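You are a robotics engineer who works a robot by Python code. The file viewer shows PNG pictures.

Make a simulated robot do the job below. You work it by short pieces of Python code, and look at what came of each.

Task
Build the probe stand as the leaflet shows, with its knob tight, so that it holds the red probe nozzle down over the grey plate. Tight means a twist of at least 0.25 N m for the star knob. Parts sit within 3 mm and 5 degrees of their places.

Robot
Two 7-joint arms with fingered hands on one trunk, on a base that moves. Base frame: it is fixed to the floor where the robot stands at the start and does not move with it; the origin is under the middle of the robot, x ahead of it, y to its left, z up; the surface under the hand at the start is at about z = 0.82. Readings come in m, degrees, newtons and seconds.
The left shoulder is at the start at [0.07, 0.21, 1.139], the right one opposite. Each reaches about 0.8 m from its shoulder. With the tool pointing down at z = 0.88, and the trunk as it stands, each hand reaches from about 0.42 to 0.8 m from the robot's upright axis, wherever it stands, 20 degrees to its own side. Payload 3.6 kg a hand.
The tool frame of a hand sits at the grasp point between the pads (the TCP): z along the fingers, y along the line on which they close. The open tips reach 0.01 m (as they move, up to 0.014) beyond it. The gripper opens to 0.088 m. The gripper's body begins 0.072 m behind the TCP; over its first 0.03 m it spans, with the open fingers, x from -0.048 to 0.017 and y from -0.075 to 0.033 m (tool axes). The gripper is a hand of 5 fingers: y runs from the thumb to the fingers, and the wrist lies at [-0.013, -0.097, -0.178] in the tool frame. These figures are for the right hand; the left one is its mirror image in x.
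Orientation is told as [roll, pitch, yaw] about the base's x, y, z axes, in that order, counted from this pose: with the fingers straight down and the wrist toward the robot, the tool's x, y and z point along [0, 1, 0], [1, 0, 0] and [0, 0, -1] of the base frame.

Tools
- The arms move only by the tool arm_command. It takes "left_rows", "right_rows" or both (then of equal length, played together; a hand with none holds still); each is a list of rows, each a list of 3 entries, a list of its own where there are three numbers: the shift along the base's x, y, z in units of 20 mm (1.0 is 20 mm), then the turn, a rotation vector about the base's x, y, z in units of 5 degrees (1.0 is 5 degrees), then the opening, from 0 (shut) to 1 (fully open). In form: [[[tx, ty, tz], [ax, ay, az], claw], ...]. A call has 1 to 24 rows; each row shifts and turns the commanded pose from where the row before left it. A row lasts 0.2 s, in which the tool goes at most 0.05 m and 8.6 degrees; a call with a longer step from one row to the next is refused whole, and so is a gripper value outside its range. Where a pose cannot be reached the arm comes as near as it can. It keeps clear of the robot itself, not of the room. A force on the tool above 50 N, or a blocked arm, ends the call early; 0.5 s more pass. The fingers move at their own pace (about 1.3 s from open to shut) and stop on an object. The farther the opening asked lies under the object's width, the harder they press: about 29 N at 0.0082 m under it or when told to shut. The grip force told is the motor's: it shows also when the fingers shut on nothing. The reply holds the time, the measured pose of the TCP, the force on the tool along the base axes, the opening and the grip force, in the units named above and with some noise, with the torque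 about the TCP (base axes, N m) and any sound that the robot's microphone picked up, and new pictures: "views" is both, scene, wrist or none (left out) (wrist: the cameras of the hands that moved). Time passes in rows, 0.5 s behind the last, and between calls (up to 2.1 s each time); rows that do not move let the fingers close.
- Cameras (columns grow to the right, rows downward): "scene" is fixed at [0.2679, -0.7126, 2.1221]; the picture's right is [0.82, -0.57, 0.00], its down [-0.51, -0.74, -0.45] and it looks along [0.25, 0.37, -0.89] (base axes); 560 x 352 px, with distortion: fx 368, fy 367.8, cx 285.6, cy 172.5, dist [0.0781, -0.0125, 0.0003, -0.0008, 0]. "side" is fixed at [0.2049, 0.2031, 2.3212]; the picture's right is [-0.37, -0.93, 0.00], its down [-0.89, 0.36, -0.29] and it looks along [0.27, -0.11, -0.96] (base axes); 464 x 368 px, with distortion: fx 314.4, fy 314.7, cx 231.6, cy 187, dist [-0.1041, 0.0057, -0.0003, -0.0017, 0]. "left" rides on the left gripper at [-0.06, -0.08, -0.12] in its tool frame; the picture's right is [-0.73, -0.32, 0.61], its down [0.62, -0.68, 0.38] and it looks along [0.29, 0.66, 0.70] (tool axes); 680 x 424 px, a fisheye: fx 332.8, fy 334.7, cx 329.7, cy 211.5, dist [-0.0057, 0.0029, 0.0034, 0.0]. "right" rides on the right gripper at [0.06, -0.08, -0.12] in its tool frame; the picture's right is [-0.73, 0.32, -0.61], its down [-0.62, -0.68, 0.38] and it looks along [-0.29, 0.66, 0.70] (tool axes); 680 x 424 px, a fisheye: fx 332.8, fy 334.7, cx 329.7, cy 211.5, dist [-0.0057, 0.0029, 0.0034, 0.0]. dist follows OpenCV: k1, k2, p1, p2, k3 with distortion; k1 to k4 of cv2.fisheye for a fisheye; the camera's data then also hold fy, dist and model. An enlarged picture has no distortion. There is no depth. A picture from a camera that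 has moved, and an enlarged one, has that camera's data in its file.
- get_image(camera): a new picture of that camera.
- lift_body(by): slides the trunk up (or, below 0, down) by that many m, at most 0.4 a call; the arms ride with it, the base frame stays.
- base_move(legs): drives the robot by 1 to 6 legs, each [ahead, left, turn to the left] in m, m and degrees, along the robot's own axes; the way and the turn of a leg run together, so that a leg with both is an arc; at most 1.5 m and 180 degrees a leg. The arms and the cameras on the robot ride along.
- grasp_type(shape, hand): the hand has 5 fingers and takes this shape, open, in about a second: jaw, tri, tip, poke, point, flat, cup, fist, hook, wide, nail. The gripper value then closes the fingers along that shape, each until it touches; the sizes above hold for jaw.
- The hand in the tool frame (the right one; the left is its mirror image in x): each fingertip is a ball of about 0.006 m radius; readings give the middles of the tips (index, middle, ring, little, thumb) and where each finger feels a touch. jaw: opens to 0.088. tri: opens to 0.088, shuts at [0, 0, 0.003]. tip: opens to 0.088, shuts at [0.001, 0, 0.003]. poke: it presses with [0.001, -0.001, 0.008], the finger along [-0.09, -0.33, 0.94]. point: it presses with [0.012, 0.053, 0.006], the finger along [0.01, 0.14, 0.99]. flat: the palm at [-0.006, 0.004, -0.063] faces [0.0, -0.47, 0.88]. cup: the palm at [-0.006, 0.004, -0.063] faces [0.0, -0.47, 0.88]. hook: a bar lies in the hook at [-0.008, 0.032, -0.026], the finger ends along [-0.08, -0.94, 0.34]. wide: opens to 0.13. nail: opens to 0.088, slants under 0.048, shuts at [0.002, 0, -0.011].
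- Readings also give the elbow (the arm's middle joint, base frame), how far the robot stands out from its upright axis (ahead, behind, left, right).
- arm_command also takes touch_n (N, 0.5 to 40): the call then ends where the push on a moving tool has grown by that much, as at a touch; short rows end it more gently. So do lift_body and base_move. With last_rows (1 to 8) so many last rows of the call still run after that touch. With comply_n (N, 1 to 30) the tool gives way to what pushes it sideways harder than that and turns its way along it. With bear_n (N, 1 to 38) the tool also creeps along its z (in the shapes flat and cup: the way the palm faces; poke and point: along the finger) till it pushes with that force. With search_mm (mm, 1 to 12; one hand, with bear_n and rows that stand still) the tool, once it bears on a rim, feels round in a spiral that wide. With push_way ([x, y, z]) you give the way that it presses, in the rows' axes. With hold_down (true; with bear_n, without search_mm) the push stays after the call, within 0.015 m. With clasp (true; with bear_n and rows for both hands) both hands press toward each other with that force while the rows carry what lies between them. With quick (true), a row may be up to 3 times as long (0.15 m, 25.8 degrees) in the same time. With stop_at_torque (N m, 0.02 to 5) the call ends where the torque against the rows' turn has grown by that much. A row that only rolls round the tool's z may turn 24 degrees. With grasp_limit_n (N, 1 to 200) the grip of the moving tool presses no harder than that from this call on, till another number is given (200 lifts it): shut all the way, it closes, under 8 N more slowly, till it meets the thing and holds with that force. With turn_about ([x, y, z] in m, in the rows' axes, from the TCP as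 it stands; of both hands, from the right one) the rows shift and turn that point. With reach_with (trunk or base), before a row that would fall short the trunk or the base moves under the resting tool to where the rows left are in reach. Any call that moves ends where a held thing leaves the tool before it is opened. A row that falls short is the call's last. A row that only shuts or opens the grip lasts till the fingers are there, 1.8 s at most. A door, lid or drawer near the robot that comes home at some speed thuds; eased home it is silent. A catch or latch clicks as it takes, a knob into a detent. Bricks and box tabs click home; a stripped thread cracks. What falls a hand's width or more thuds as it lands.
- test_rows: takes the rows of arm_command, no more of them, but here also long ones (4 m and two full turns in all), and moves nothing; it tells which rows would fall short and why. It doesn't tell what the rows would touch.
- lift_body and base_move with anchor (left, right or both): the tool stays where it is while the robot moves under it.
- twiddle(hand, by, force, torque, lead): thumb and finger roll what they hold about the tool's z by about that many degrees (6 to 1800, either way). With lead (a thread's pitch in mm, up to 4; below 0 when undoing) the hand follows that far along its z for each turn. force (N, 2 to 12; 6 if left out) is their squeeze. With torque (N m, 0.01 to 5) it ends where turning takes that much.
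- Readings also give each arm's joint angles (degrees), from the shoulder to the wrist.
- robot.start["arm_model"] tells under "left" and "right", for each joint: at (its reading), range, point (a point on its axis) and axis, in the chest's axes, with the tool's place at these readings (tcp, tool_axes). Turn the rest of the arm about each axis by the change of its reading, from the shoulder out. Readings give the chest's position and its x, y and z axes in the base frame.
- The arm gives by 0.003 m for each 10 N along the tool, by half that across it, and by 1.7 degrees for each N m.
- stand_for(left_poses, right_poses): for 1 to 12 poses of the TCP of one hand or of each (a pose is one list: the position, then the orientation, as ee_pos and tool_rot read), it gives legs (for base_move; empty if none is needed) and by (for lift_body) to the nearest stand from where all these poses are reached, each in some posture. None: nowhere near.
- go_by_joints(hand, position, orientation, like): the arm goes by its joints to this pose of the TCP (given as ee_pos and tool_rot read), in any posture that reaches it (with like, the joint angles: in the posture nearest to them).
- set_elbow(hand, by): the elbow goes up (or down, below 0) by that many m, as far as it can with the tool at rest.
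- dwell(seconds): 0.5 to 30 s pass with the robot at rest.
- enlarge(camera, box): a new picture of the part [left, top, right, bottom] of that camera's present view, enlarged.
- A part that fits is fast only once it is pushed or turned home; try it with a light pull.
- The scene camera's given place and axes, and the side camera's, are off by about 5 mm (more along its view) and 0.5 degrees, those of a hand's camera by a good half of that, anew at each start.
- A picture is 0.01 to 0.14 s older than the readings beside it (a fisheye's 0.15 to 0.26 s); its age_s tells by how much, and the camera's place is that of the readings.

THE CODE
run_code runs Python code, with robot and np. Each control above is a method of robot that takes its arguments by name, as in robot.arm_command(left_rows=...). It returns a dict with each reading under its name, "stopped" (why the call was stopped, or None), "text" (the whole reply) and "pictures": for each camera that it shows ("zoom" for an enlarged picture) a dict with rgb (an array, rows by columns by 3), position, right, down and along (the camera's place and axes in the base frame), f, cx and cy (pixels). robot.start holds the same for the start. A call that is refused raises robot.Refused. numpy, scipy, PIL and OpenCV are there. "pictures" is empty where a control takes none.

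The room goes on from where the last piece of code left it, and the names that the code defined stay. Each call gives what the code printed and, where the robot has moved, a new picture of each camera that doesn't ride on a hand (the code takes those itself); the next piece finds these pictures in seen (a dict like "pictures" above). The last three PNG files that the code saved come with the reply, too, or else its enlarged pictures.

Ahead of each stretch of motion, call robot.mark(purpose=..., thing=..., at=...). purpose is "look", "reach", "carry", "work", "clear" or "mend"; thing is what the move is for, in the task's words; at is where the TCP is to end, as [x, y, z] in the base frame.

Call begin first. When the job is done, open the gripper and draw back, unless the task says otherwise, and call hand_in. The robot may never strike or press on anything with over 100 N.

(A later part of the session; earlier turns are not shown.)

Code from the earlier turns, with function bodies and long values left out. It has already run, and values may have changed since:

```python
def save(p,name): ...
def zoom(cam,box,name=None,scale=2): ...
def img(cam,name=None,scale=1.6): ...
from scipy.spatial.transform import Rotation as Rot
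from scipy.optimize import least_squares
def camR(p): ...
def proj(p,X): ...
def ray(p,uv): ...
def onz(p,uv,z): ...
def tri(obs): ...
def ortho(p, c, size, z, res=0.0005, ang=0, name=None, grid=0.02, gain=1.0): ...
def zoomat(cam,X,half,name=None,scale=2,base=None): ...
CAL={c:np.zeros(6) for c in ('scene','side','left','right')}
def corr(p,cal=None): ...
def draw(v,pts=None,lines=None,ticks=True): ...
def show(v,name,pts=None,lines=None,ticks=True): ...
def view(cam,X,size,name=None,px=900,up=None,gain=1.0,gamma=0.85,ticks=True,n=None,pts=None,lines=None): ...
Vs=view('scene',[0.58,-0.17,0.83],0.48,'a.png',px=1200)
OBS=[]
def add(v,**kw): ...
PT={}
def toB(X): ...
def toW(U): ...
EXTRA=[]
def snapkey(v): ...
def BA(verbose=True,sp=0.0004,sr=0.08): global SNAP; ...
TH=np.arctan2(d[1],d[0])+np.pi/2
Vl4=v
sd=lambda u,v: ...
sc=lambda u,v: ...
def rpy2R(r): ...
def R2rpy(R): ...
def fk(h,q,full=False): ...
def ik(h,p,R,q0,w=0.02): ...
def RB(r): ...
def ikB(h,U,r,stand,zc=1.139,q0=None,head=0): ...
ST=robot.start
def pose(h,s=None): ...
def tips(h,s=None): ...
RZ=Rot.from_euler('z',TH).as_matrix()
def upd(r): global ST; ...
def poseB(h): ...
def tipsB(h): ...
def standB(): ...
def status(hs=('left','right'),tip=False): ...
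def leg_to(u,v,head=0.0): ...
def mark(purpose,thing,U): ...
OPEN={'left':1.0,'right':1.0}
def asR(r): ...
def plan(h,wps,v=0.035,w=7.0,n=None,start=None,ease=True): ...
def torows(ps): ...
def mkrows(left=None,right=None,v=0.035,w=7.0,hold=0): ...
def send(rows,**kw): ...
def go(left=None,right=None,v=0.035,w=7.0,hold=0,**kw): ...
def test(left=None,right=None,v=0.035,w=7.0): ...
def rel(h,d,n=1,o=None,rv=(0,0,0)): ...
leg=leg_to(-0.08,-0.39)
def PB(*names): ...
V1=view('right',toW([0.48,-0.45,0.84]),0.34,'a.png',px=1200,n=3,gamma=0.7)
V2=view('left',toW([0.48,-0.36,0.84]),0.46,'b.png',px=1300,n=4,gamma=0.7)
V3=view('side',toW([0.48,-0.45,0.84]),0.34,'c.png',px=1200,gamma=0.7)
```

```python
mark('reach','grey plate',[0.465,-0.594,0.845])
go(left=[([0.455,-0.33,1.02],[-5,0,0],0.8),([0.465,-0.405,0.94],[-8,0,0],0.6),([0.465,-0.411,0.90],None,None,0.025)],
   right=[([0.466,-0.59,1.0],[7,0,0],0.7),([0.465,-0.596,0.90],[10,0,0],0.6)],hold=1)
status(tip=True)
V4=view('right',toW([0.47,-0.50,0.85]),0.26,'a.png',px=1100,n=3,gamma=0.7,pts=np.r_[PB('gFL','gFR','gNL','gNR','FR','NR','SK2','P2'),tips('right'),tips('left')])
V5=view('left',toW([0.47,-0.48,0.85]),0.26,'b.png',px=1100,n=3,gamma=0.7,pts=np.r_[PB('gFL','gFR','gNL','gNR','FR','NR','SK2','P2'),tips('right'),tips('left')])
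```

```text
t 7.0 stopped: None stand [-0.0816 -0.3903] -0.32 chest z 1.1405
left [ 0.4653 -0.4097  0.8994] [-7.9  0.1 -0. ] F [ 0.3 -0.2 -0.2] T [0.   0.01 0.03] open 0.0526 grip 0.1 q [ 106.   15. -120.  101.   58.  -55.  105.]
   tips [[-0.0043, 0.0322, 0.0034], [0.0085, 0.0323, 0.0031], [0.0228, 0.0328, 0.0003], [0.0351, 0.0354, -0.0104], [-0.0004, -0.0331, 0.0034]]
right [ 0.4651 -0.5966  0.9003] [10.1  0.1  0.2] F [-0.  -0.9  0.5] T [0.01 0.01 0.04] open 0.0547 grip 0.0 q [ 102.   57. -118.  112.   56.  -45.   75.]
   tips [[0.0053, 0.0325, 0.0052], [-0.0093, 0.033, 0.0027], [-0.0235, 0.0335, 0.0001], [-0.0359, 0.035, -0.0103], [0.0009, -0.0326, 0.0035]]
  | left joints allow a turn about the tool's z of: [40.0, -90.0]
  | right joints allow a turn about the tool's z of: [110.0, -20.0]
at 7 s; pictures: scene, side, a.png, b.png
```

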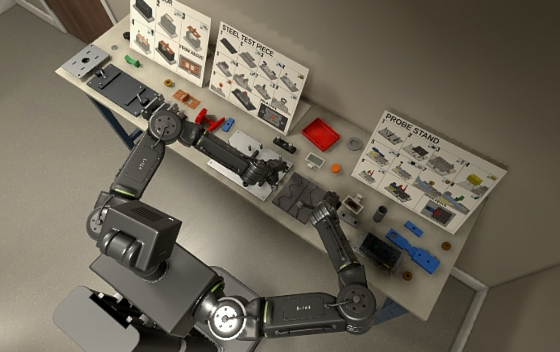

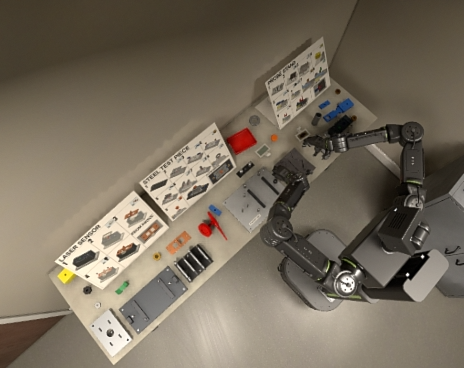

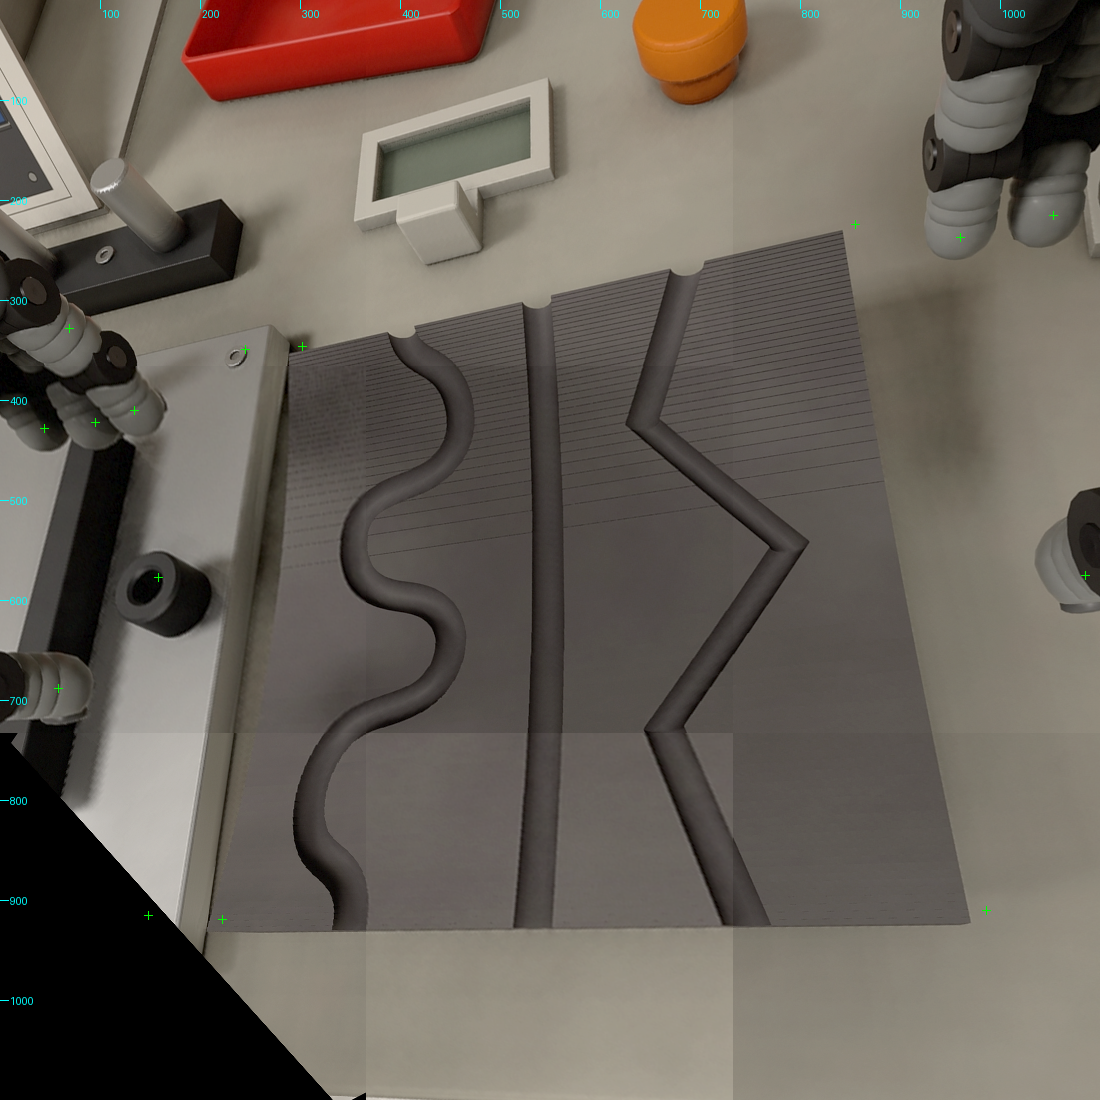

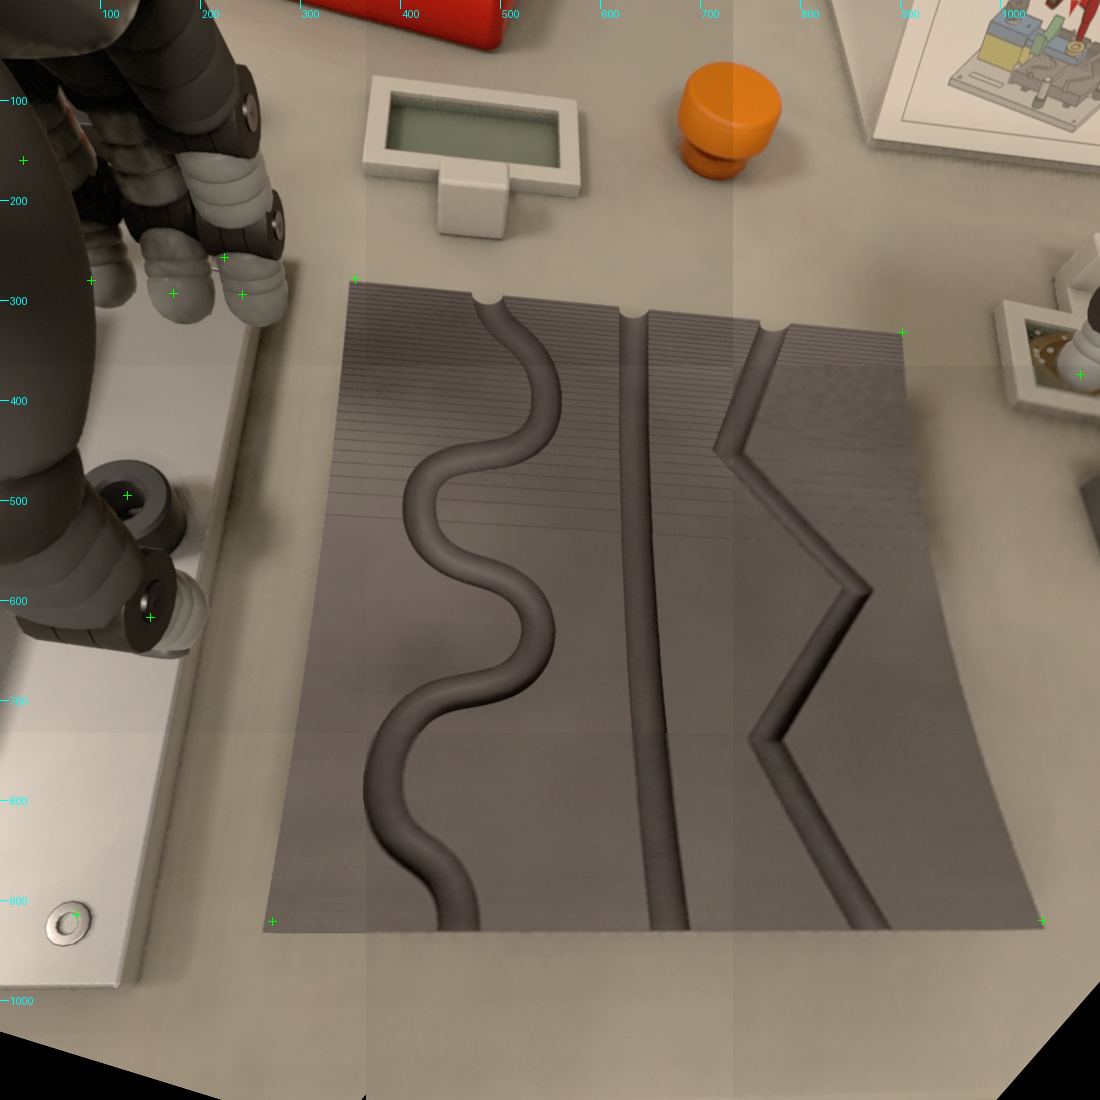

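```python
add(V4,gFL=(289,353),gFR=(842,231),gNL=(208,932),gNR=(970,923),FR=(236,357),SK2=(147,586),HS=(104,255),LP2=(107,174))
add(V5,gFL=(350,282),gFR=(902,333),gNL=(263,932),gNR=(1044,928),NR=(68,923),SK2=(122,497))
KN={}
def known(v,name,X,uv,sig=0.001):
    # a point whose place is read from the robot
    KN[name]=(np.array(X),sig); OBS.append((v,name,np.array(uv,float)))
tr,tl=tips('right'),tips('left')
FIX=[(V4,tr[0],(959,224)),(V4,tr[1],(1045,211)),(V4,tl[0],(136,410)),(V4,tl[1],(95,423)),(V5,tl[0],(256,294)),(V5,tl[1],(183,291)),(V5,tl[2],(105,279))]
def BA(verbose=True,sp=0.0004,sr=0.08):
    global SNAP
    cams=list(CAL); from collections import Counter
    cnt=Counter((n,snapkey(v)) for v,n,_ in OBS); c2=Counter(n for n,_ in cnt)
    names=[n for n in c2 if c2[n]>=2]; obs=[o for o in OBS if o[1] in names]
    snaps=sorted({snapkey(v) for v,_,_ in obs if v['cam'] in('left','right')})
    X0=[PT[n] if n in PT else tri([(corr(v),uv) for v,m,uv in obs if m==n])[0] for n in names]
    x0=np.r_[np.concatenate([CAL[c] for c in cams]),np.zeros(6*len(snaps)),np.ravel(X0)]
    groups={}
    for v,n,uv in obs: groups.setdefault(id(v),[v,[],[]]); groups[id(v)][1].append(names.index(n)); groups[id(v)][2].append(uv)
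    no=24+6*len(snaps)
    def f(x,ret=False):
        P=x[no:].reshape(-1,3); r=[]; info=[]
        for v,idx,uv in groups.values():
            c=x[6*cams.index(v['cam']):][:6].copy()
            if v['cam'] in('left','right'): c+=x[24+6*snaps.index(snapkey(v)):][:6]
            q=corr(v,{v['cam']:c}); e=proj(q,P[idx])-np.array(uv)
            dist=np.linalg.norm(P[idx]-q['position'],axis=1)[:,None]; em=e*dist/v['f']
            r.append((em/(0.0001+0.0003*dist)).ravel()); info+=[(v['cam'],names[i],m*1000) for i,m in zip(idx,em)]
        for v,X,uv in FIX:
            q=corr(v,{v['cam']:x[6*cams.index(v['cam']):][:6]}); em=(proj(q,X)[0]-uv)*np.linalg.norm(X-q['position'])/v['f']; r.append(em/0.0015); info.append((v['cam'],'tip',em*1000))
        if ret: return info
        for i,c in enumerate(cams):
            h=c in('left','right'); r.append(x[6*i:6*i+3]/np.radians(0.25 if h else 0.5)); r.append(x[6*i+3:6*i+6]/(0.0025 if h else 0.006))
        s=x[24:no].reshape(-1,6); r.append((s[:,:3]/np.radians(sr)).ravel()); r.append((s[:,3:]/sp).ravel())
        D=dict(zip(names,P))
        for g in EXTRA: r.append(np.atleast_1d(g(D)))
        return np.concatenate(r)
    s=least_squares(f,x0,loss='soft_l1',x_scale=0.001,max_nfev=25)
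    for i,c in enumerate(cams): CAL[c]=s.x[6*i:6*i+6].copy()
    SNAP={k:s.x[24+6*i:30+6*i] for i,k in enumerate(snaps)}
    PT.update(dict(zip(names,s.x[no:].reshape(-1,3))))
    if verbose:
        for c in cams: print(c,np.degrees(CAL[c][:3]).round(2),(CAL[c][3:]*1000).round(1))
        info=f(s.x,True); print('rms mm',np.sqrt(np.mean([m@m for _,_,m in info])))
        for c,n,m in info:
            if np.linalg.norm(m)>0.9: print('  big',c,n,m.round(1))
        for k,x in SNAP.items(): print('  snap',k[0],np.degrees(x[:3]).round(2),(x[3:]*1000).round(1))
BA()
def pr(*ns):
    for n in ns: print(n,toB(PT[n]))
pr('FL','FR','NL','NR','P1','P2','P3','P4','stud','dowel','SK1','SK2','LP1','LP2','HS','gFL','gFR','gNL','gNR','gNLb','gFLb','r1a','r2a','r2d')
```

```text
scene [ 0.06 -0.18 -0.2 ] [ 2.4  0.3 -5.5]
side [ 0.35  0.09 -0.05] [-1.5  0.5  2.4]
left [ 0.27 -0.05  0.4 ] [0.1 1.2 3.4]
right [-0.17  0.11  0.31] [ 0.6 -0.4 -2.7]
rms mm 0.35057136054517374
  big scene LP1 [-1.2 -0.8]
  big left r2a [-1.  -0.4]
  big right tip [-0.4  1.9]
  big right tip [1. 0.]
  big left tip [-1.3 -0.1]
  big left tip [-1.1  0.2]
  snap left [-0.03  0.03 -0.03] [-0.1  0.1 -0.2]
  snap left [0.07 0.02 0.02] [ 0.2 -0.3  0.1]
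  snap left [ 0.01 -0.04  0.04] [ 0.1 -0.   0.2]
  snap right [-0.07  0.02 -0.04] [ 0.2  0.1 -1.2]
  snap right [ 0.11 -0.28 -0.02] [-0.9 -0.3  0. ]
  snap right [-0.01  0.09  0.13] [ 0.2 -0.   0.4]
FL [ 0.5666 -0.1251  0.8333]
FR [ 0.5653 -0.3847  0.8332]
NL [ 0.3908 -0.1241  0.8335]
NR [ 0.3896 -0.3839  0.8333]
P1 [ 0.5596 -0.2489  0.8661]
P2 [ 0.5591 -0.3448  0.8663]
P3 [ 0.5282 -0.2151  0.866 ]
P4 [ 0.4281 -0.2147  0.8662]
stud [ 0.4786 -0.1553  0.9128]
dowel [ 0.4783 -0.1895  0.8941]
SK1 [ 0.3943 -0.296   0.8487]
SK2 [ 0.4775 -0.3801  0.8475]
LP1 [ 0.6277 -0.2871  0.8668]
LP2 [ 0.6275 -0.3467  0.8663]
HS [ 0.6274 -0.3171  0.8357]
gFL [ 0.537  -0.4267  0.86  ]
gFR [ 0.5362 -0.5759  0.8603]
gNL [ 0.3875 -0.426   0.8596]
gNR [ 0.3871 -0.5755  0.8599]
gNLb [ 0.3876 -0.4257  0.8422]
gFLb [ 0.5372 -0.4273  0.84  ]
r1a [ 0.5372 -0.2431  0.8486]
r2a [ 0.5369 -0.3394  0.8486]
r2d [ 0.4182 -0.3501  0.8477]
at 7 s; pictures: none, as the robot has not moved
```

```python
EPOCH=1
for v in (V1,V2,V4,V5): v['ep']=1
def BA(verbose=True,sp=0.0004,sr=0.08,se=(0.003,0.3)):
    global SNAP,EPO
    cams=list(CAL); from collections import Counter
    cnt=Counter((n,snapkey(v)) for v,n,_ in OBS); c2=Counter(n for n,_ in cnt)
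    names=[n for n in c2 if c2[n]>=2]; obs=[o for o in OBS if o[1] in names]
    hand=lambda v:v['cam'] in('left','right')
    snaps=sorted({snapkey(v) for v,_,_ in obs if hand(v)})
    eps=sorted({v.get('ep',0) for v,_,_ in obs if hand(v)}-{EPOCH})
    X0=[PT[n] if n in PT else tri([(corr(v),uv) for v,m,uv in obs if m==n])[0] for n in names]
    ne=24+6*len(snaps); no=ne+3*len(eps)
    x0=np.r_[np.concatenate([CAL[c] for c in cams]),np.zeros(no-24),np.ravel(X0)]
    groups={}
    for v,n,uv in obs: groups.setdefault(id(v),[v,[],[]]); groups[id(v)][1].append(names.index(n)); groups[id(v)][2].append(uv)
    C0=np.array([0.5,-0.1,0])
    def f(x,ret=False):
        P=x[no:].reshape(-1,3); r=[]; info=[]
        for v,idx,uv in groups.values():
            c=x[6*cams.index(v['cam']):][:6].copy(); X=P[idx]
            if hand(v):
                c+=x[24+6*snaps.index(snapkey(v)):][:6]
                if v.get('ep',0)!=EPOCH:
                    e=x[ne+3*eps.index(v.get('ep',0)):][:3]; X=X+[e[0],e[1],0]+e[2]*np.cross([0,0,1],X-C0)
            q=corr(v,{v['cam']:c}); e=proj(q,X)-np.array(uv)
            dist=np.linalg.norm(X-q['position'],axis=1)[:,None]; em=e*dist/v['f']
            r.append((em/(0.0001+0.0003*dist)).ravel())
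            if ret: info+=[(v['cam'],names[i],m*1000) for i,m in zip(idx,em)]
        for v,X,uv in FIX:
            q=corr(v,{v['cam']:x[6*cams.index(v['cam']):][:6]}); em=(proj(q,X)[0]-uv)*np.linalg.norm(X-q['position'])/v['f']; r.append(em/0.0015); info.append((v['cam'],'tip',em*1000))
        if ret: return info
        for i,c in enumerate(cams):
            h=c in('left','right'); r.append(x[6*i:6*i+3]/np.radians(0.25 if h else 0.5)); r.append(x[6*i+3:6*i+6]/(0.0025 if h else 0.006))
        s=x[24:ne].reshape(-1,6); r.append((s[:,:3]/np.radians(sr)).ravel()); r.append((s[:,3:]/sp).ravel())
        r.append((x[ne:no].reshape(-1,3)/[se[0],se[0],np.radians(se[1])]).ravel())
        D=dict(zip(names,P))
        for g in EXTRA: r.append(np.atleast_1d(g(D)))
        return np.concatenate(r)
    s=least_squares(f,x0,loss='soft_l1',x_scale=0.001,max_nfev=25)
    for i,c in enumerate(cams): CAL[c]=s.x[6*i:6*i+6].copy()
    SNAP={k:s.x[24+6*i:30+6*i] for i,k in enumerate(snaps)}; EPO={k:s.x[ne+3*i:ne+3*i+3] for i,k in enumerate(eps)}
    PT.update(dict(zip(names,s.x[no:].reshape(-1,3))))
    if verbose:
        for c in cams: print(c,np.degrees(CAL[c][:3]).round(2),(CAL[c][3:]*1000).round(1))
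        info=f(s.x,True); print('cost',s.cost,'rms mm',np.sqrt(np.mean([m@m for _,_,m in info])))
        for c,n,m in info:
            if np.linalg.norm(m)>0.9: print('  big',c,n,m.round(1))
        print('  snaps max',np.degrees(np.abs(np.array(list(SNAP.values()))[:,:3]).max()).round(2),(np.abs(np.array(list(SNAP.values()))[:,3:]).max()*1000).round(1))
        for k,x in EPO.items(): print('  epoch',k,(x[:2]*1000).round(1),np.degrees(x[2]).round(2))
BA(se=(1e-5,1e-3)); BA()
pr('FL','FR','NL','NR','P1','P2','P3','P4','stud','dowel','SK1','SK2','LP1','LP2','HS','gFL','gFR','gNL','gNR','gNLb','gFLb','r1a','r2a','r2d')
```

```text
scene [ 0.06 -0.18 -0.2 ] [ 2.4  0.3 -5.5]
side [ 0.35  0.09 -0.05] [-1.5  0.5  2.4]
left [ 0.27 -0.05  0.4 ] [0.1 1.2 3.4]
right [-0.17  0.11  0.31] [ 0.6 -0.4 -2.7]
cost 70.10930029426208 rms mm 0.35057236210779696
  big scene LP1 [-1.2 -0.8]
  big left r2a [-1.  -0.4]
  big right tip [-0.4  1.9]
  big right tip [1. 0.]
  big left tip [-1.3 -0.1]
  big left tip [-1.1  0.2]
  snaps max 0.28 1.2
  epoch 0 [0. 0.] 0.0
scene [ 0.06 -0.2  -0.23] [ 2.4  0.7 -4.7]
side [ 0.34  0.08 -0.09] [-0.1  0.5  3.8]
left [ 0.23 -0.1   0.36] [0.4 1.1 2.3]
right [-0.12  0.06  0.26] [ 0.8 -0.2 -3.4]
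cost 68.00356437936222 rms mm 0.3689366470780692
  big scene LP1 [-1.2 -0.8]
  big left r2a [-0.9 -0.4]
  big right tip [-0.5  2. ]
  big right tip [ 1.  -0.5]
  big right tip [ 1.5 -0.7]
  big left tip [-1.4 -0.2]
  big left tip [-1.   0.1]
  snaps max 0.24 1.0
  epoch 0 [0.5 1.4] 0.1
FL [ 0.5654 -0.1259  0.8346]
FR [ 0.5642 -0.385   0.8344]
NL [ 0.3898 -0.125   0.8347]
NR [ 0.3888 -0.3843  0.8345]
P1 [ 0.5584 -0.2494  0.8674]
P2 [ 0.558  -0.3452  0.8675]
P3 [ 0.5271 -0.2158  0.8672]
P4 [ 0.4271 -0.2154  0.8674]
stud [ 0.4775 -0.1561  0.914 ]
dowel [ 0.4772 -0.1902  0.8953]
SK1 [ 0.3934 -0.2966  0.8499]
SK2 [ 0.4765 -0.3805  0.8487]
LP1 [ 0.6265 -0.2876  0.868 ]
LP2 [ 0.6263 -0.3471  0.8675]
HS [ 0.6262 -0.3175  0.837 ]
gFL [ 0.536  -0.4269  0.8611]
gFR [ 0.5353 -0.5759  0.8613]
gNL [ 0.3868 -0.4264  0.8607]
gNR [ 0.3865 -0.5756  0.8609]
gNLb [ 0.3869 -0.4261  0.8434]
gFLb [ 0.5361 -0.4276  0.8411]
r1a [ 0.5361 -0.2437  0.8499]
r2a [ 0.5359 -0.3398  0.8498]
r2d [ 0.4174 -0.3505  0.8489]
at 7 s; pictures: none, as the robot has not moved
```

```python
nd=lambda D,a,b:np.linalg.norm(D[a]-D[b])
EXTRA.append(lambda D:np.array([nd(D,'gFL','gFR')-.15,nd(D,'gNL','gNR')-.15,nd(D,'gFL','gNL')-.15,nd(D,'gFR','gNR')-.15])/0.0003)
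BA(False,se=(0.0007,0.05),sr=0.12,sp=0.0005)
pr('FL','NR','P1','P2','P3','P4','stud','dowel','SK1','SK2','gFL','gFR','gNL','gNR','gNLb','gFLb','r1a','r2d')
G=toB(PB('gFL','gFR','gNL','gNR')); gc=G.mean(0); print(gc)
vl=G[[0,2],1].mean(); vr=G[[1,3],1].mean()
TIP06={'right':np.array([[0.005,0.0325,0.0035],[0,-0.033,0.0035]]),'left':np.array([[-0.005,0.0325,0.0035],[0,-0.033,0.0035]])}
ori={'left':[-8,0,3],'right':[9,0,-3]}; tg={}
for h,vv in (('left',vl+0.009),('right',vr-0.009)):
    t=TIP06[h]@rpy2R(ori[h]).T; tg[h]=np.array([gc[0],vv,0.8453])-t.mean(0); print(h,tg[h],t+tg[h])
mark('reach','grey plate',tg['right'])
go(left=[(tg['left']+[0,0.001,0.015],ori['left'],None),(tg['left'],None,None,0.008)],right=[(tg['right']+[0,-0.001,0.015],ori['right'],None),(tg['right'],None,None,0.008)],v=0.015,hold=1)
status(); print(tipsB('left'),tipsB('right'))
```

```text
FL [ 0.5666 -0.1247  0.8328]
NR [ 0.3893 -0.384   0.8328]
P1 [ 0.5597 -0.2487  0.8656]
P2 [ 0.5592 -0.3448  0.8658]
P3 [ 0.5282 -0.2149  0.8655]
P4 [ 0.4279 -0.2145  0.8656]
stud [ 0.4785 -0.1551  0.9125]
dowel [ 0.4781 -0.1892  0.8937]
SK1 [ 0.394  -0.296   0.8482]
SK2 [ 0.4774 -0.3802  0.8469]
gFL [ 0.5371 -0.4268  0.8594]
gFR [ 0.5365 -0.5766  0.8594]
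gNL [ 0.3873 -0.4263  0.8591]
gNR [ 0.3869 -0.5761  0.859 ]
gNLb [ 0.3874 -0.426   0.8416]
gFLb [ 0.5373 -0.4275  0.8393]
r1a [ 0.5372 -0.243   0.8481]
r2d [ 0.418  -0.3502  0.8471]
[ 0.462  -0.5015  0.8592]
left [ 0.462  -0.4146  0.8484] [[ 0.4948 -0.4183  0.8456]
 [ 0.4291 -0.4168  0.845 ]]
right [ 0.462  -0.5884  0.8484] [[ 0.4948 -0.5846  0.8457]
 [ 0.4291 -0.5861  0.8449]]
t 8.5 stopped: None stand [-0.0816 -0.3903] -0.32 chest z 1.1345
left [ 0.4606 -0.4162  0.8494] [-8.1  0.1  3.1] F [-0.7 -0.3 -0.4] T [-0.   -0.04 -0.02] open 0.0526 grip 0.0 q [  98.   13. -120.   98.   51.  -58.  111.]
right [ 0.4631 -0.5875  0.85  ] [ 9.  -0.2 -2.9] F [ 1.4 -0.3  0.8] T [-0.04 -0.    0.  ] open 0.0547 grip 0.2 q [  95.   54. -117.  111.   45.  -47.   85.]
  | left joints allow a turn about the tool's z of: [60.0, -90.0]
  | right joints allow a turn about the tool's z of: [120.0, -30.0]
[[ 0.493  -0.4192  0.8466]
 [ 0.4924 -0.4065  0.8451]
 [ 0.4921 -0.3919  0.8458]
 [ 0.494  -0.3781  0.8547]
 [ 0.4275 -0.4188  0.8461]] [[ 0.4959 -0.5831  0.8458]
 [ 0.4957 -0.5979  0.846 ]
 [ 0.4954 -0.6124  0.8463]
 [ 0.4962 -0.6263  0.8547]
 [ 0.4307 -0.5844  0.8466]]
at 9 s; pictures: scene, side
```

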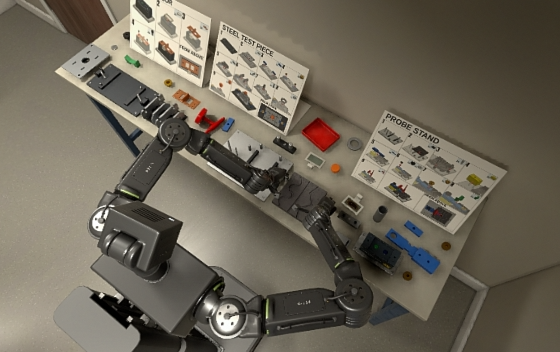

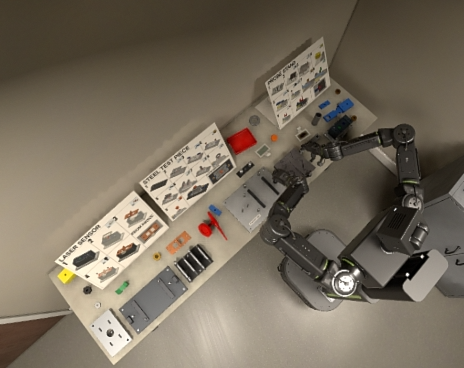

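```python
v=view('right',toW([0.465,-0.42,0.85]),0.16,'a.png',n=2,gamma=0.6,up=[0,0,1])
v=view('left',toW([0.465,-0.585,0.85]),0.16,'b.png',n=2,gamma=0.6,up=[0,0,1])
v=view('scene',toW([0.465,-0.55,0.85]),0.2,'c.png',gamma=0.6,up=[0,0,1])
```

```text
at 9 s; pictures: a.png, b.png, c.png
```

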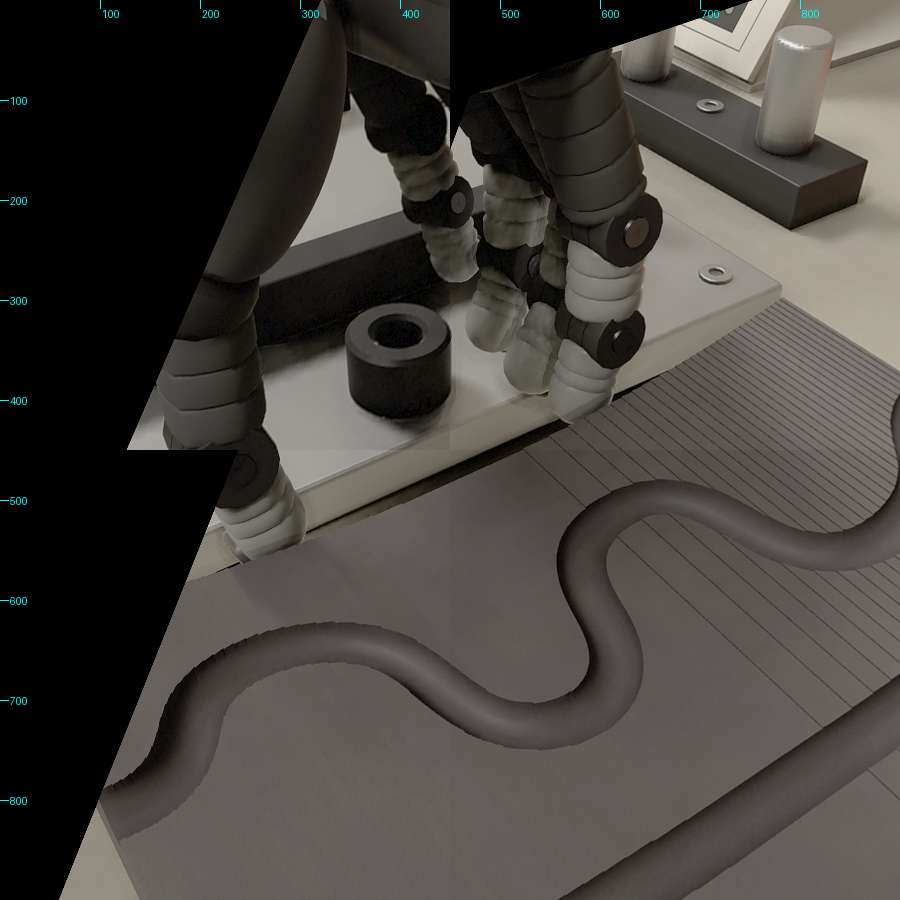

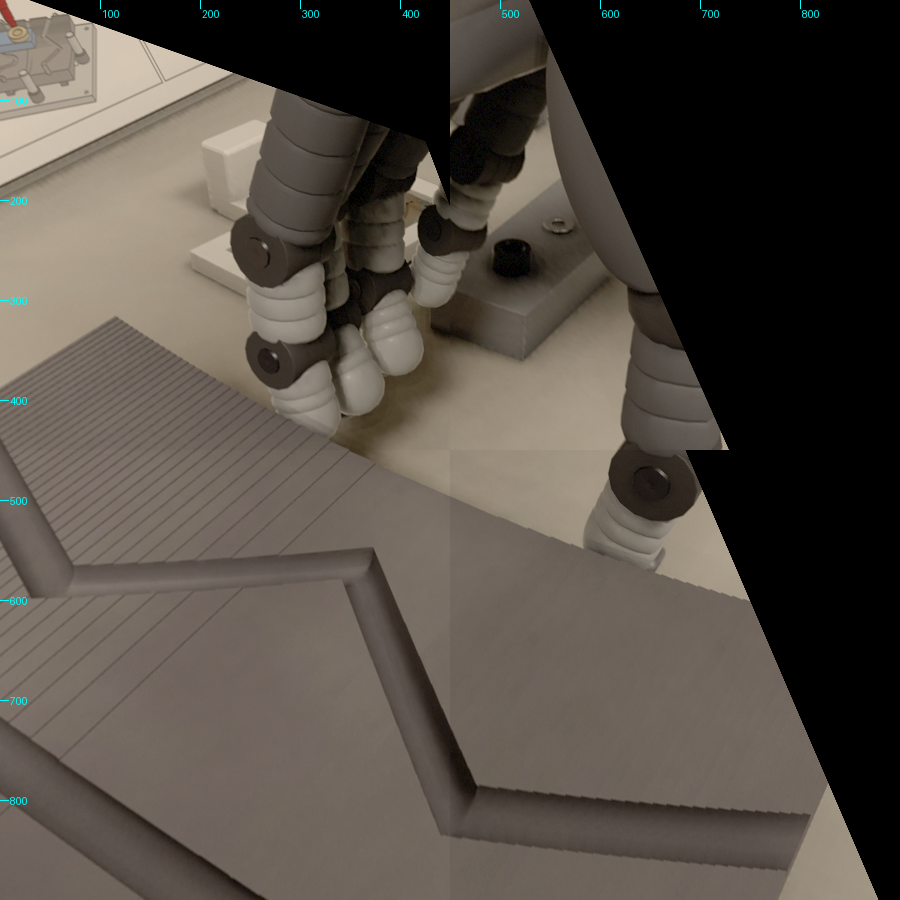

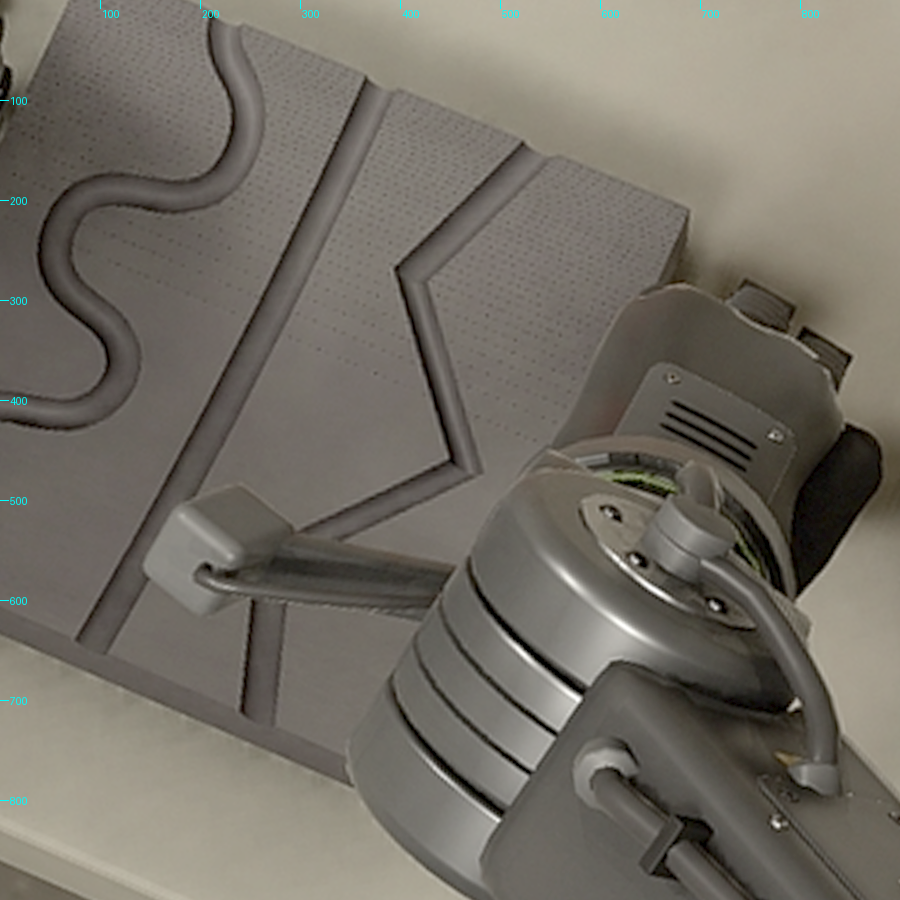

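```python
def circ(c,r,n=(0,0,1),k=40):
    n=np.array(n,float); n/=np.linalg.norm(n); a=np.cross(n,[1,0.01,0.02]); a/=np.linalg.norm(a); b=np.cross(n,a); t=np.linspace(0,2*np.pi,k)
    return np.array(c)+r*(np.outer(np.cos(t),a)+np.outer(np.sin(t),b))
def edge(a,b,sag): 
    t=np.linspace(0,1,21); return PT[a]+np.outer(t,PT[b]-PT[a])-np.outer(sag*(1-(2*t-1)**2),[0,0,1])
cp=corr(V4)
ims=[]
for cam,h,vv,e in (('right','left',-0.42,('gFL','gNL')),('left','right',-0.585,('gFR','gNR'))):
    v=view(cam,toW([0.47,vv,0.85]),0.11,None,n=2,gamma=0.6,up=[0,0,1])
    L=[edge(*e,0.008)]+[circ(t,0.006,t-v['position']) for t in tips(h)]
    show(v,'a.png' if cam=='right' else 'b.png',lines=L)
```

```text
at 9 s; pictures: a.png, b.png
```

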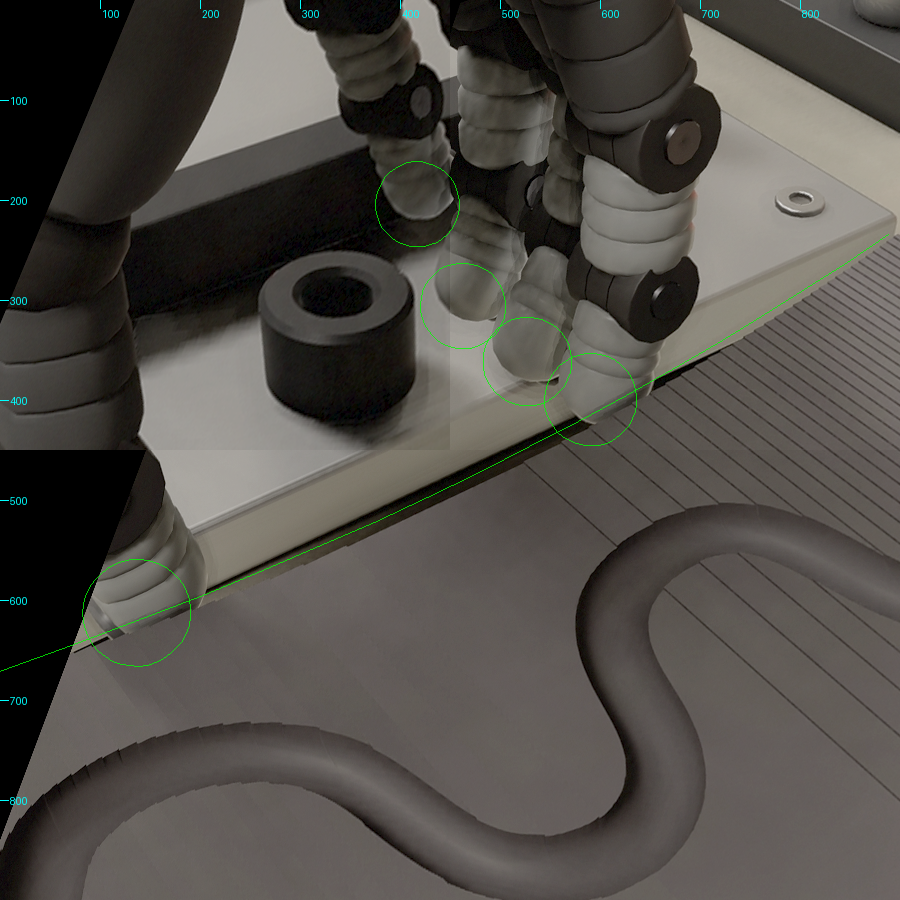

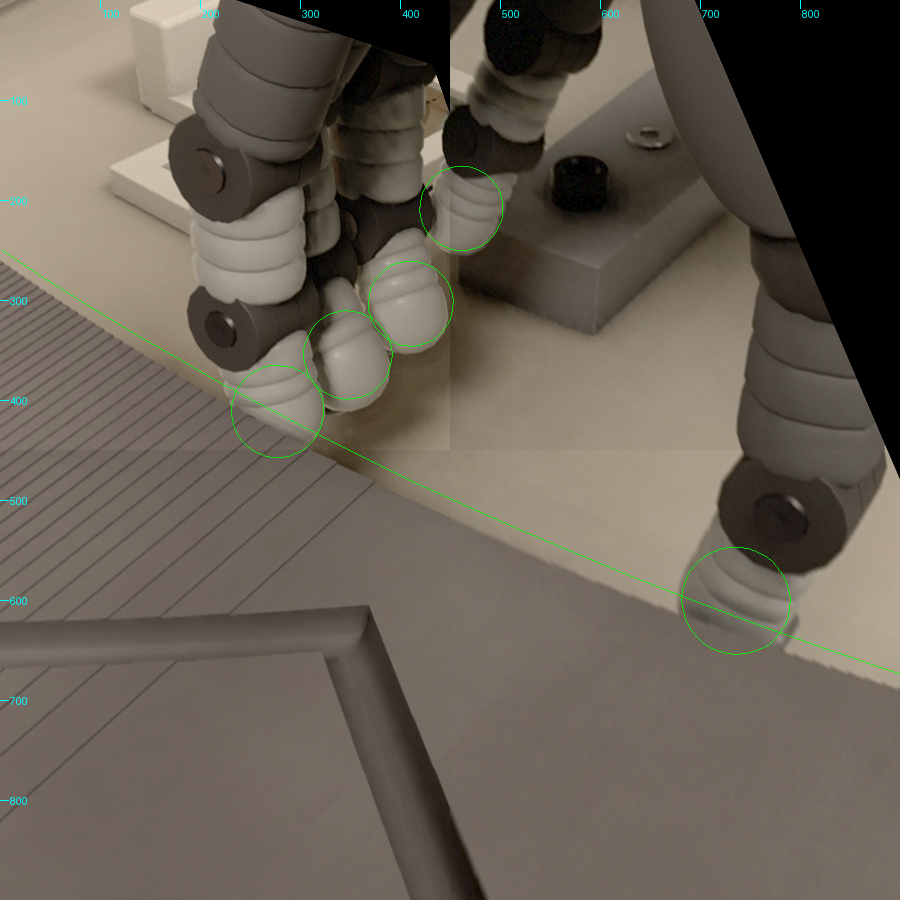

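```python
mark('reach','grey plate',tg['right']+[0,0.002,-0.0025])
send(dict(left_rows=rel('left',[0,0,-0.003],1),right_rows=rel('right',[0,0,-0.0025],1)))
status()
send(dict(left_rows=rel('left',[0,0,0],7),right_rows=rel('right',[0,0,0],7)),clasp=True,bear_n=10)
status(tip=True); print(ST['text']); print(tipsB('left'),tipsB('right'))
```

```text
t 9.1 stopped: None stand [-0.0816 -0.3903] -0.32 chest z 1.1346
left [ 0.4616 -0.4148  0.8477] [-8.1  0.1  3.1] F [-0.6  0.2 -0.7] T [0.   0.01 0.  ] open 0.0526 grip 0.0 q [  98.   13. -120.   98.   50.  -58.  111.]
right [ 0.4623 -0.5875  0.8475] [ 9.  -0.2 -2.9] F [ 0.5  1.  -0.7] T [-0.01  0.   -0.01] open 0.0547 grip 0.0 q [  94.   54. -117.  110.   44.  -47.   86.]
  | left joints allow a turn about the tool's z of: [60.0, -90.0]
  | right joints allow a turn about the tool's z of: [120.0, -30.0]
t 11.2 stopped: None stand [-0.0816 -0.3903] -0.32 chest z 1.1346
left [ 0.4628 -0.4207  0.8451] [-7.8  0.2  3.6] F [-0.1 11.9 -0.5] T [-0.01  0.04  0.17] open 0.0546 grip 0.0 q [  98.   12. -120.   97.   51.  -58.  111.]
   tips [[-0.0035, 0.0314, 0.0025], [0.0085, 0.0323, 0.0031], [0.0228, 0.0328, 0.0003], [0.0351, 0.0354, -0.0104], [0.0012, -0.0332, 0.003]]
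right [ 0.4623 -0.5824  0.8458] [ 8.9  0.  -3.4] F [ -1.  -12.6   1. ] T [-0.03  0.   -0.17] open 0.053 grip 0.0 q [  94.   53. -116.  110.   44.  -48.   87.]
   tips [[0.0043, 0.0327, 0.0039], [-0.0093, 0.033, 0.0027], [-0.0235, 0.0335, 0.0001], [-0.0359, 0.035, -0.0103], [-0.0012, -0.0331, 0.003]]
  | left_touch: [[-0.0084, 0.0348, 0.0029], -, -, -, [-0.0039, -0.0359, 0.0005]]
  | right_touch: [[0.0069, 0.033, 0.0035], -, -, -, [0.0039, -0.0323, 0.0018]]
  | left joints allow a turn about the tool's z of: [140.0, -80.0]
  | right joints allow a turn about the tool's z of: [120.0, -30.0]
clock: 11.2
left_ee_pos: [0.5825, -0.2277, 0.8451]
left_tool_rot: [-7.8, 0.2, 24.5]
left_force: [-4.4, 11.1, -0.5]
left_mean force: [-2.54, 6.14, 0.08]
left_torque: [-0.02, 0.03, 0.17]
left_opening: 0.0546
left_grasp_force: 0.0
left_shape: jaw
left_fingertips: [[-0.0035, 0.0314, 0.0025], [0.0085, 0.0323, 0.0031], [0.0228, 0.0328, 0.0003], [0.0351, 0.0354, -0.0104], [0.0012, -0.0332, 0.003]]
left_touch: [[-0.0084, 0.0348, 0.0029], -, -, -, [-0.0039, -0.0359, 0.0005]]
left_joint angles: [97.7, 12.0, -120.1, 96.7, 51.0, -58.4, 110.7]
left_elbow: [0.3269, -0.0255, 1.1609]
right_ee_pos: [0.6398, -0.3789, 0.8458]
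right_tool_rot: [8.9, 0.0, 17.5]
right_force: [3.6, -12.1, 1.0]
right_mean force: [2.47, -6.15, -0.37]
right_torque: [-0.03, -0.01, -0.17]
right_opening: 0.053
right_grasp_force: 0.0
right_shape: jaw
right_fingertips: [[0.0043, 0.0327, 0.0039], [-0.0093, 0.033, 0.0027], [-0.0235, 0.0335, 0.0001], [-0.0359, 0.035, -0.0103], [-0.0012, -0.0331, 0.003]]
right_touch: [[0.0069, 0.033, 0.0035], -, -, -, [0.0039, -0.0323, 0.0018]]
right_joint angles: [93.7, 52.8, -116.3, 110.5, 44.0, -48.1, 86.8]
right_elbow: [0.4791, -0.7054, 1.1373]
left joints allow a turn about the tool's z of: [140.0, -80.0]
right joints allow a turn about the tool's z of: [120.0, -30.0]
trunk travel left (down, up): [-0.675, 0.265]
robot x, y, heading: [0.0631, -0.3937, 20.6]
stands out: [0.602, 0.267, 0.315, 0.514]
chest position: [0.0675, -0.3915, 1.1346]
chest axes: [[0.9355, 0.3532, -0.0032], [-0.3532, 0.9355, 0.0009], [0.0033, 0.0003, 1.0]]
[[ 0.4944 -0.4225  0.843 ]
 [ 0.4945 -0.4107  0.8408]
 [ 0.4941 -0.3961  0.8416]
 [ 0.4959 -0.3824  0.8505]
 [ 0.4296 -0.422   0.8421]] [[ 0.4953 -0.5795  0.8426]
 [ 0.4947 -0.5931  0.8417]
 [ 0.4944 -0.6075  0.8421]
 [ 0.4951 -0.6215  0.8504]
 [ 0.4292 -0.5811  0.8427]]
at 11 s; pictures: scene, side
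```

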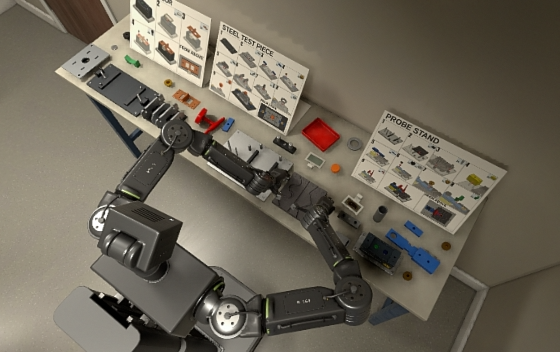

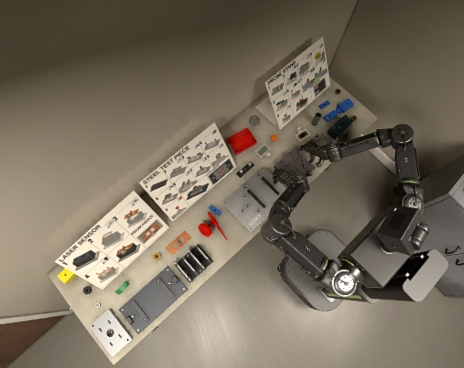

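```python
def both(ds):
    return {h+'_rows':[r for d,n in ds for r in rel(h,d,n)] for h in ('left','right')}
pL0,_=poseB('left'); pR0,_=poseB('right')
mark('carry','grey plate',pR0+[0.013,0.191,0.008])
send(both([([0,0,0.002],1),([0,0,0.02],4),([0,0,0.003],1),([0,0,0],2)]),clasp=True,bear_n=11)
status(tip=True); print(ST.get('left_mean force'),ST.get('right_mean force'))
V6=view('right',toW([0.46,-0.50,0.875]),0.26,'a.png',px=1000,n=2,gamma=0.7,pts=PB('gFL','gFR','gNL','gNR')+[0,0,0.025])
```

```text
t 13.4 stopped: None stand [-0.0816 -0.3903] -0.32 chest z 1.1346
left [ 0.4611 -0.4218  0.8708] [-7.8  0.1  3.6] F [-0.1  9.  -0.7] T [-0.   -0.03  0.16] open 0.051 grip 0.8 q [ 100.   13. -118.   98.   54.  -60.  109.]
   tips [[-0.0031, 0.0322, 0.0049], [0.0096, 0.0308, 0.003], [0.0228, 0.0328, 0.0003], [0.0351, 0.0354, -0.0104], [0.0029, -0.0325, 0.0022]]
right [ 0.4623 -0.5825  0.8698] [ 8.8  0.1 -3.4] F [-0.2 -9.2 -0.5] T [-0.07  0.03 -0.14] open 0.0451 grip 1.5 q [  97.   54. -115.  112.   48.  -50.   84.]
   tips [[0.0032, 0.0294, 0.0029], [-0.0089, 0.031, 0.0031], [-0.0235, 0.0335, 0.0001], [-0.0359, 0.035, -0.0103], [-0.0014, -0.0258, 0.0023]]
  | left_touch: [[-0.0058, 0.032, 0.0016], -, -, -, [-0.0022, -0.0328, 0.0003]]
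  | right_touch: [[0.0052, 0.0312, 0.0033], -, -, -, [0.0038, -0.0268, 0.0038]]
  | left joints allow a turn about the tool's z of: [60.0, -80.0]
  | right joints allow a turn about the tool's z of: [110.0, -30.0]
[-3.39, 7.56, -0.51] [3.15, -7.52, -0.87]
at 13 s; pictures: scene, side, a.png
```

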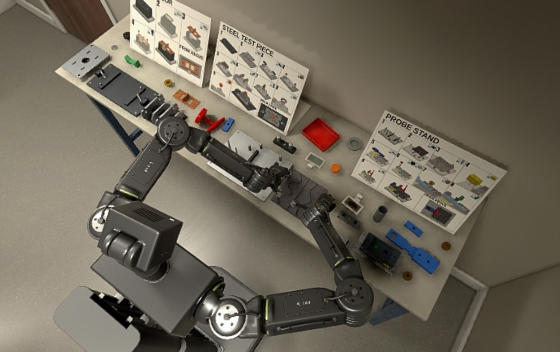

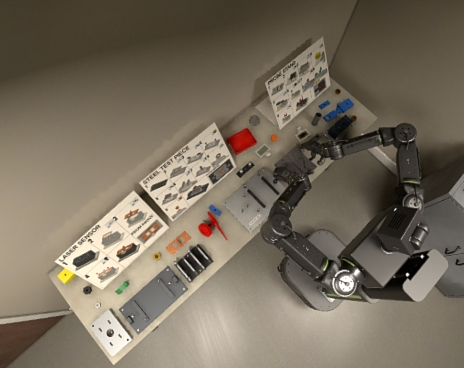

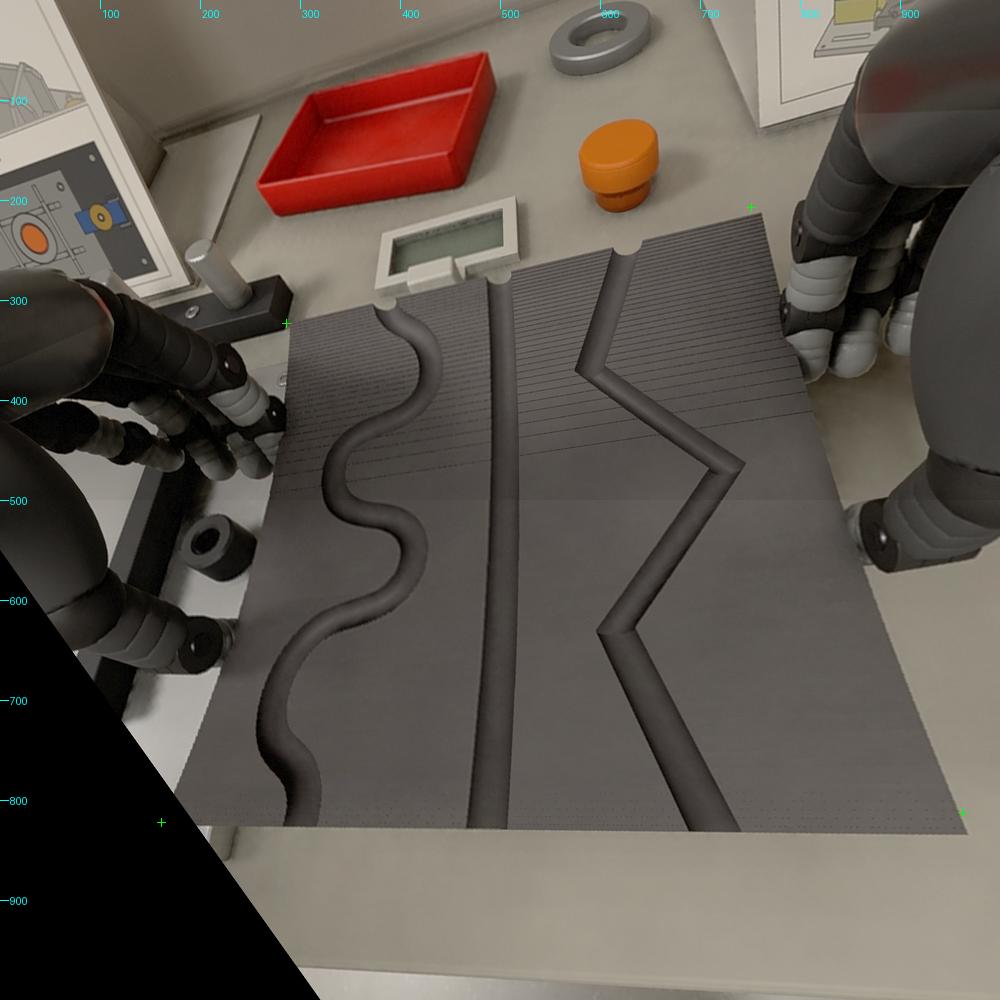

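```python
mark('carry','grey plate',pR0+[0.013,0.190,0.008])
d=np.array([0.011,0.188,0]); wts=np.array([0.3,0.7,1,1,1,1,1,0.7,0.3]); wts/=wts.sum()
send(both([(d*x,1) for x in wts]),clasp=True,bear_n=10,grasp_limit_n=1)
status(tip=True)
V6=view('right',toW([0.475,-0.31,0.875]),0.28,'a.png',px=1000,n=2,gamma=0.7)
V7=view('left',toW([0.475,-0.31,0.875]),0.28,'b.png',px=1000,n=2,gamma=0.7)
```

```text
t 15.7 stopped: None stand [-0.0816 -0.3903] -0.32 chest z 1.1359
left [ 0.4727 -0.2299  0.8706] [-8.1  0.1  3.2] F [ 0.7  1.  -0.3] T [ 0.05 -0.02 -0.02] open 0.0527 grip 0.0 q [ 103.   45. -123.  110.   49.  -49.   92.]
   tips [[-0.005, 0.033, 0.0044], [0.0091, 0.0327, 0.003], [0.0228, 0.0328, 0.0003], [0.0351, 0.0354, -0.0104], [0.0002, -0.0331, 0.0022]]
right [ 0.4743 -0.3954  0.8714] [ 8.7 -0.1 -3. ] F [-0.2 -0.7  0.1] T [ 0.01  0.01 -0.03] open 0.0514 grip 0.0 q [  90.   24. -106.  100.   47.  -65.   97.]
   tips [[0.0041, 0.0315, 0.0027], [-0.0093, 0.0329, 0.0031], [-0.0235, 0.0335, 0.0001], [-0.0359, 0.035, -0.0103], [-0.0002, -0.0331, 0.0015]]
  | left joints allow a turn about the tool's z of: [30.0, -110.0]
  | right joints allow a turn about the tool's z of: [90.0, -50.0]
at 16 s; pictures: scene, side, a.png, b.png
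```

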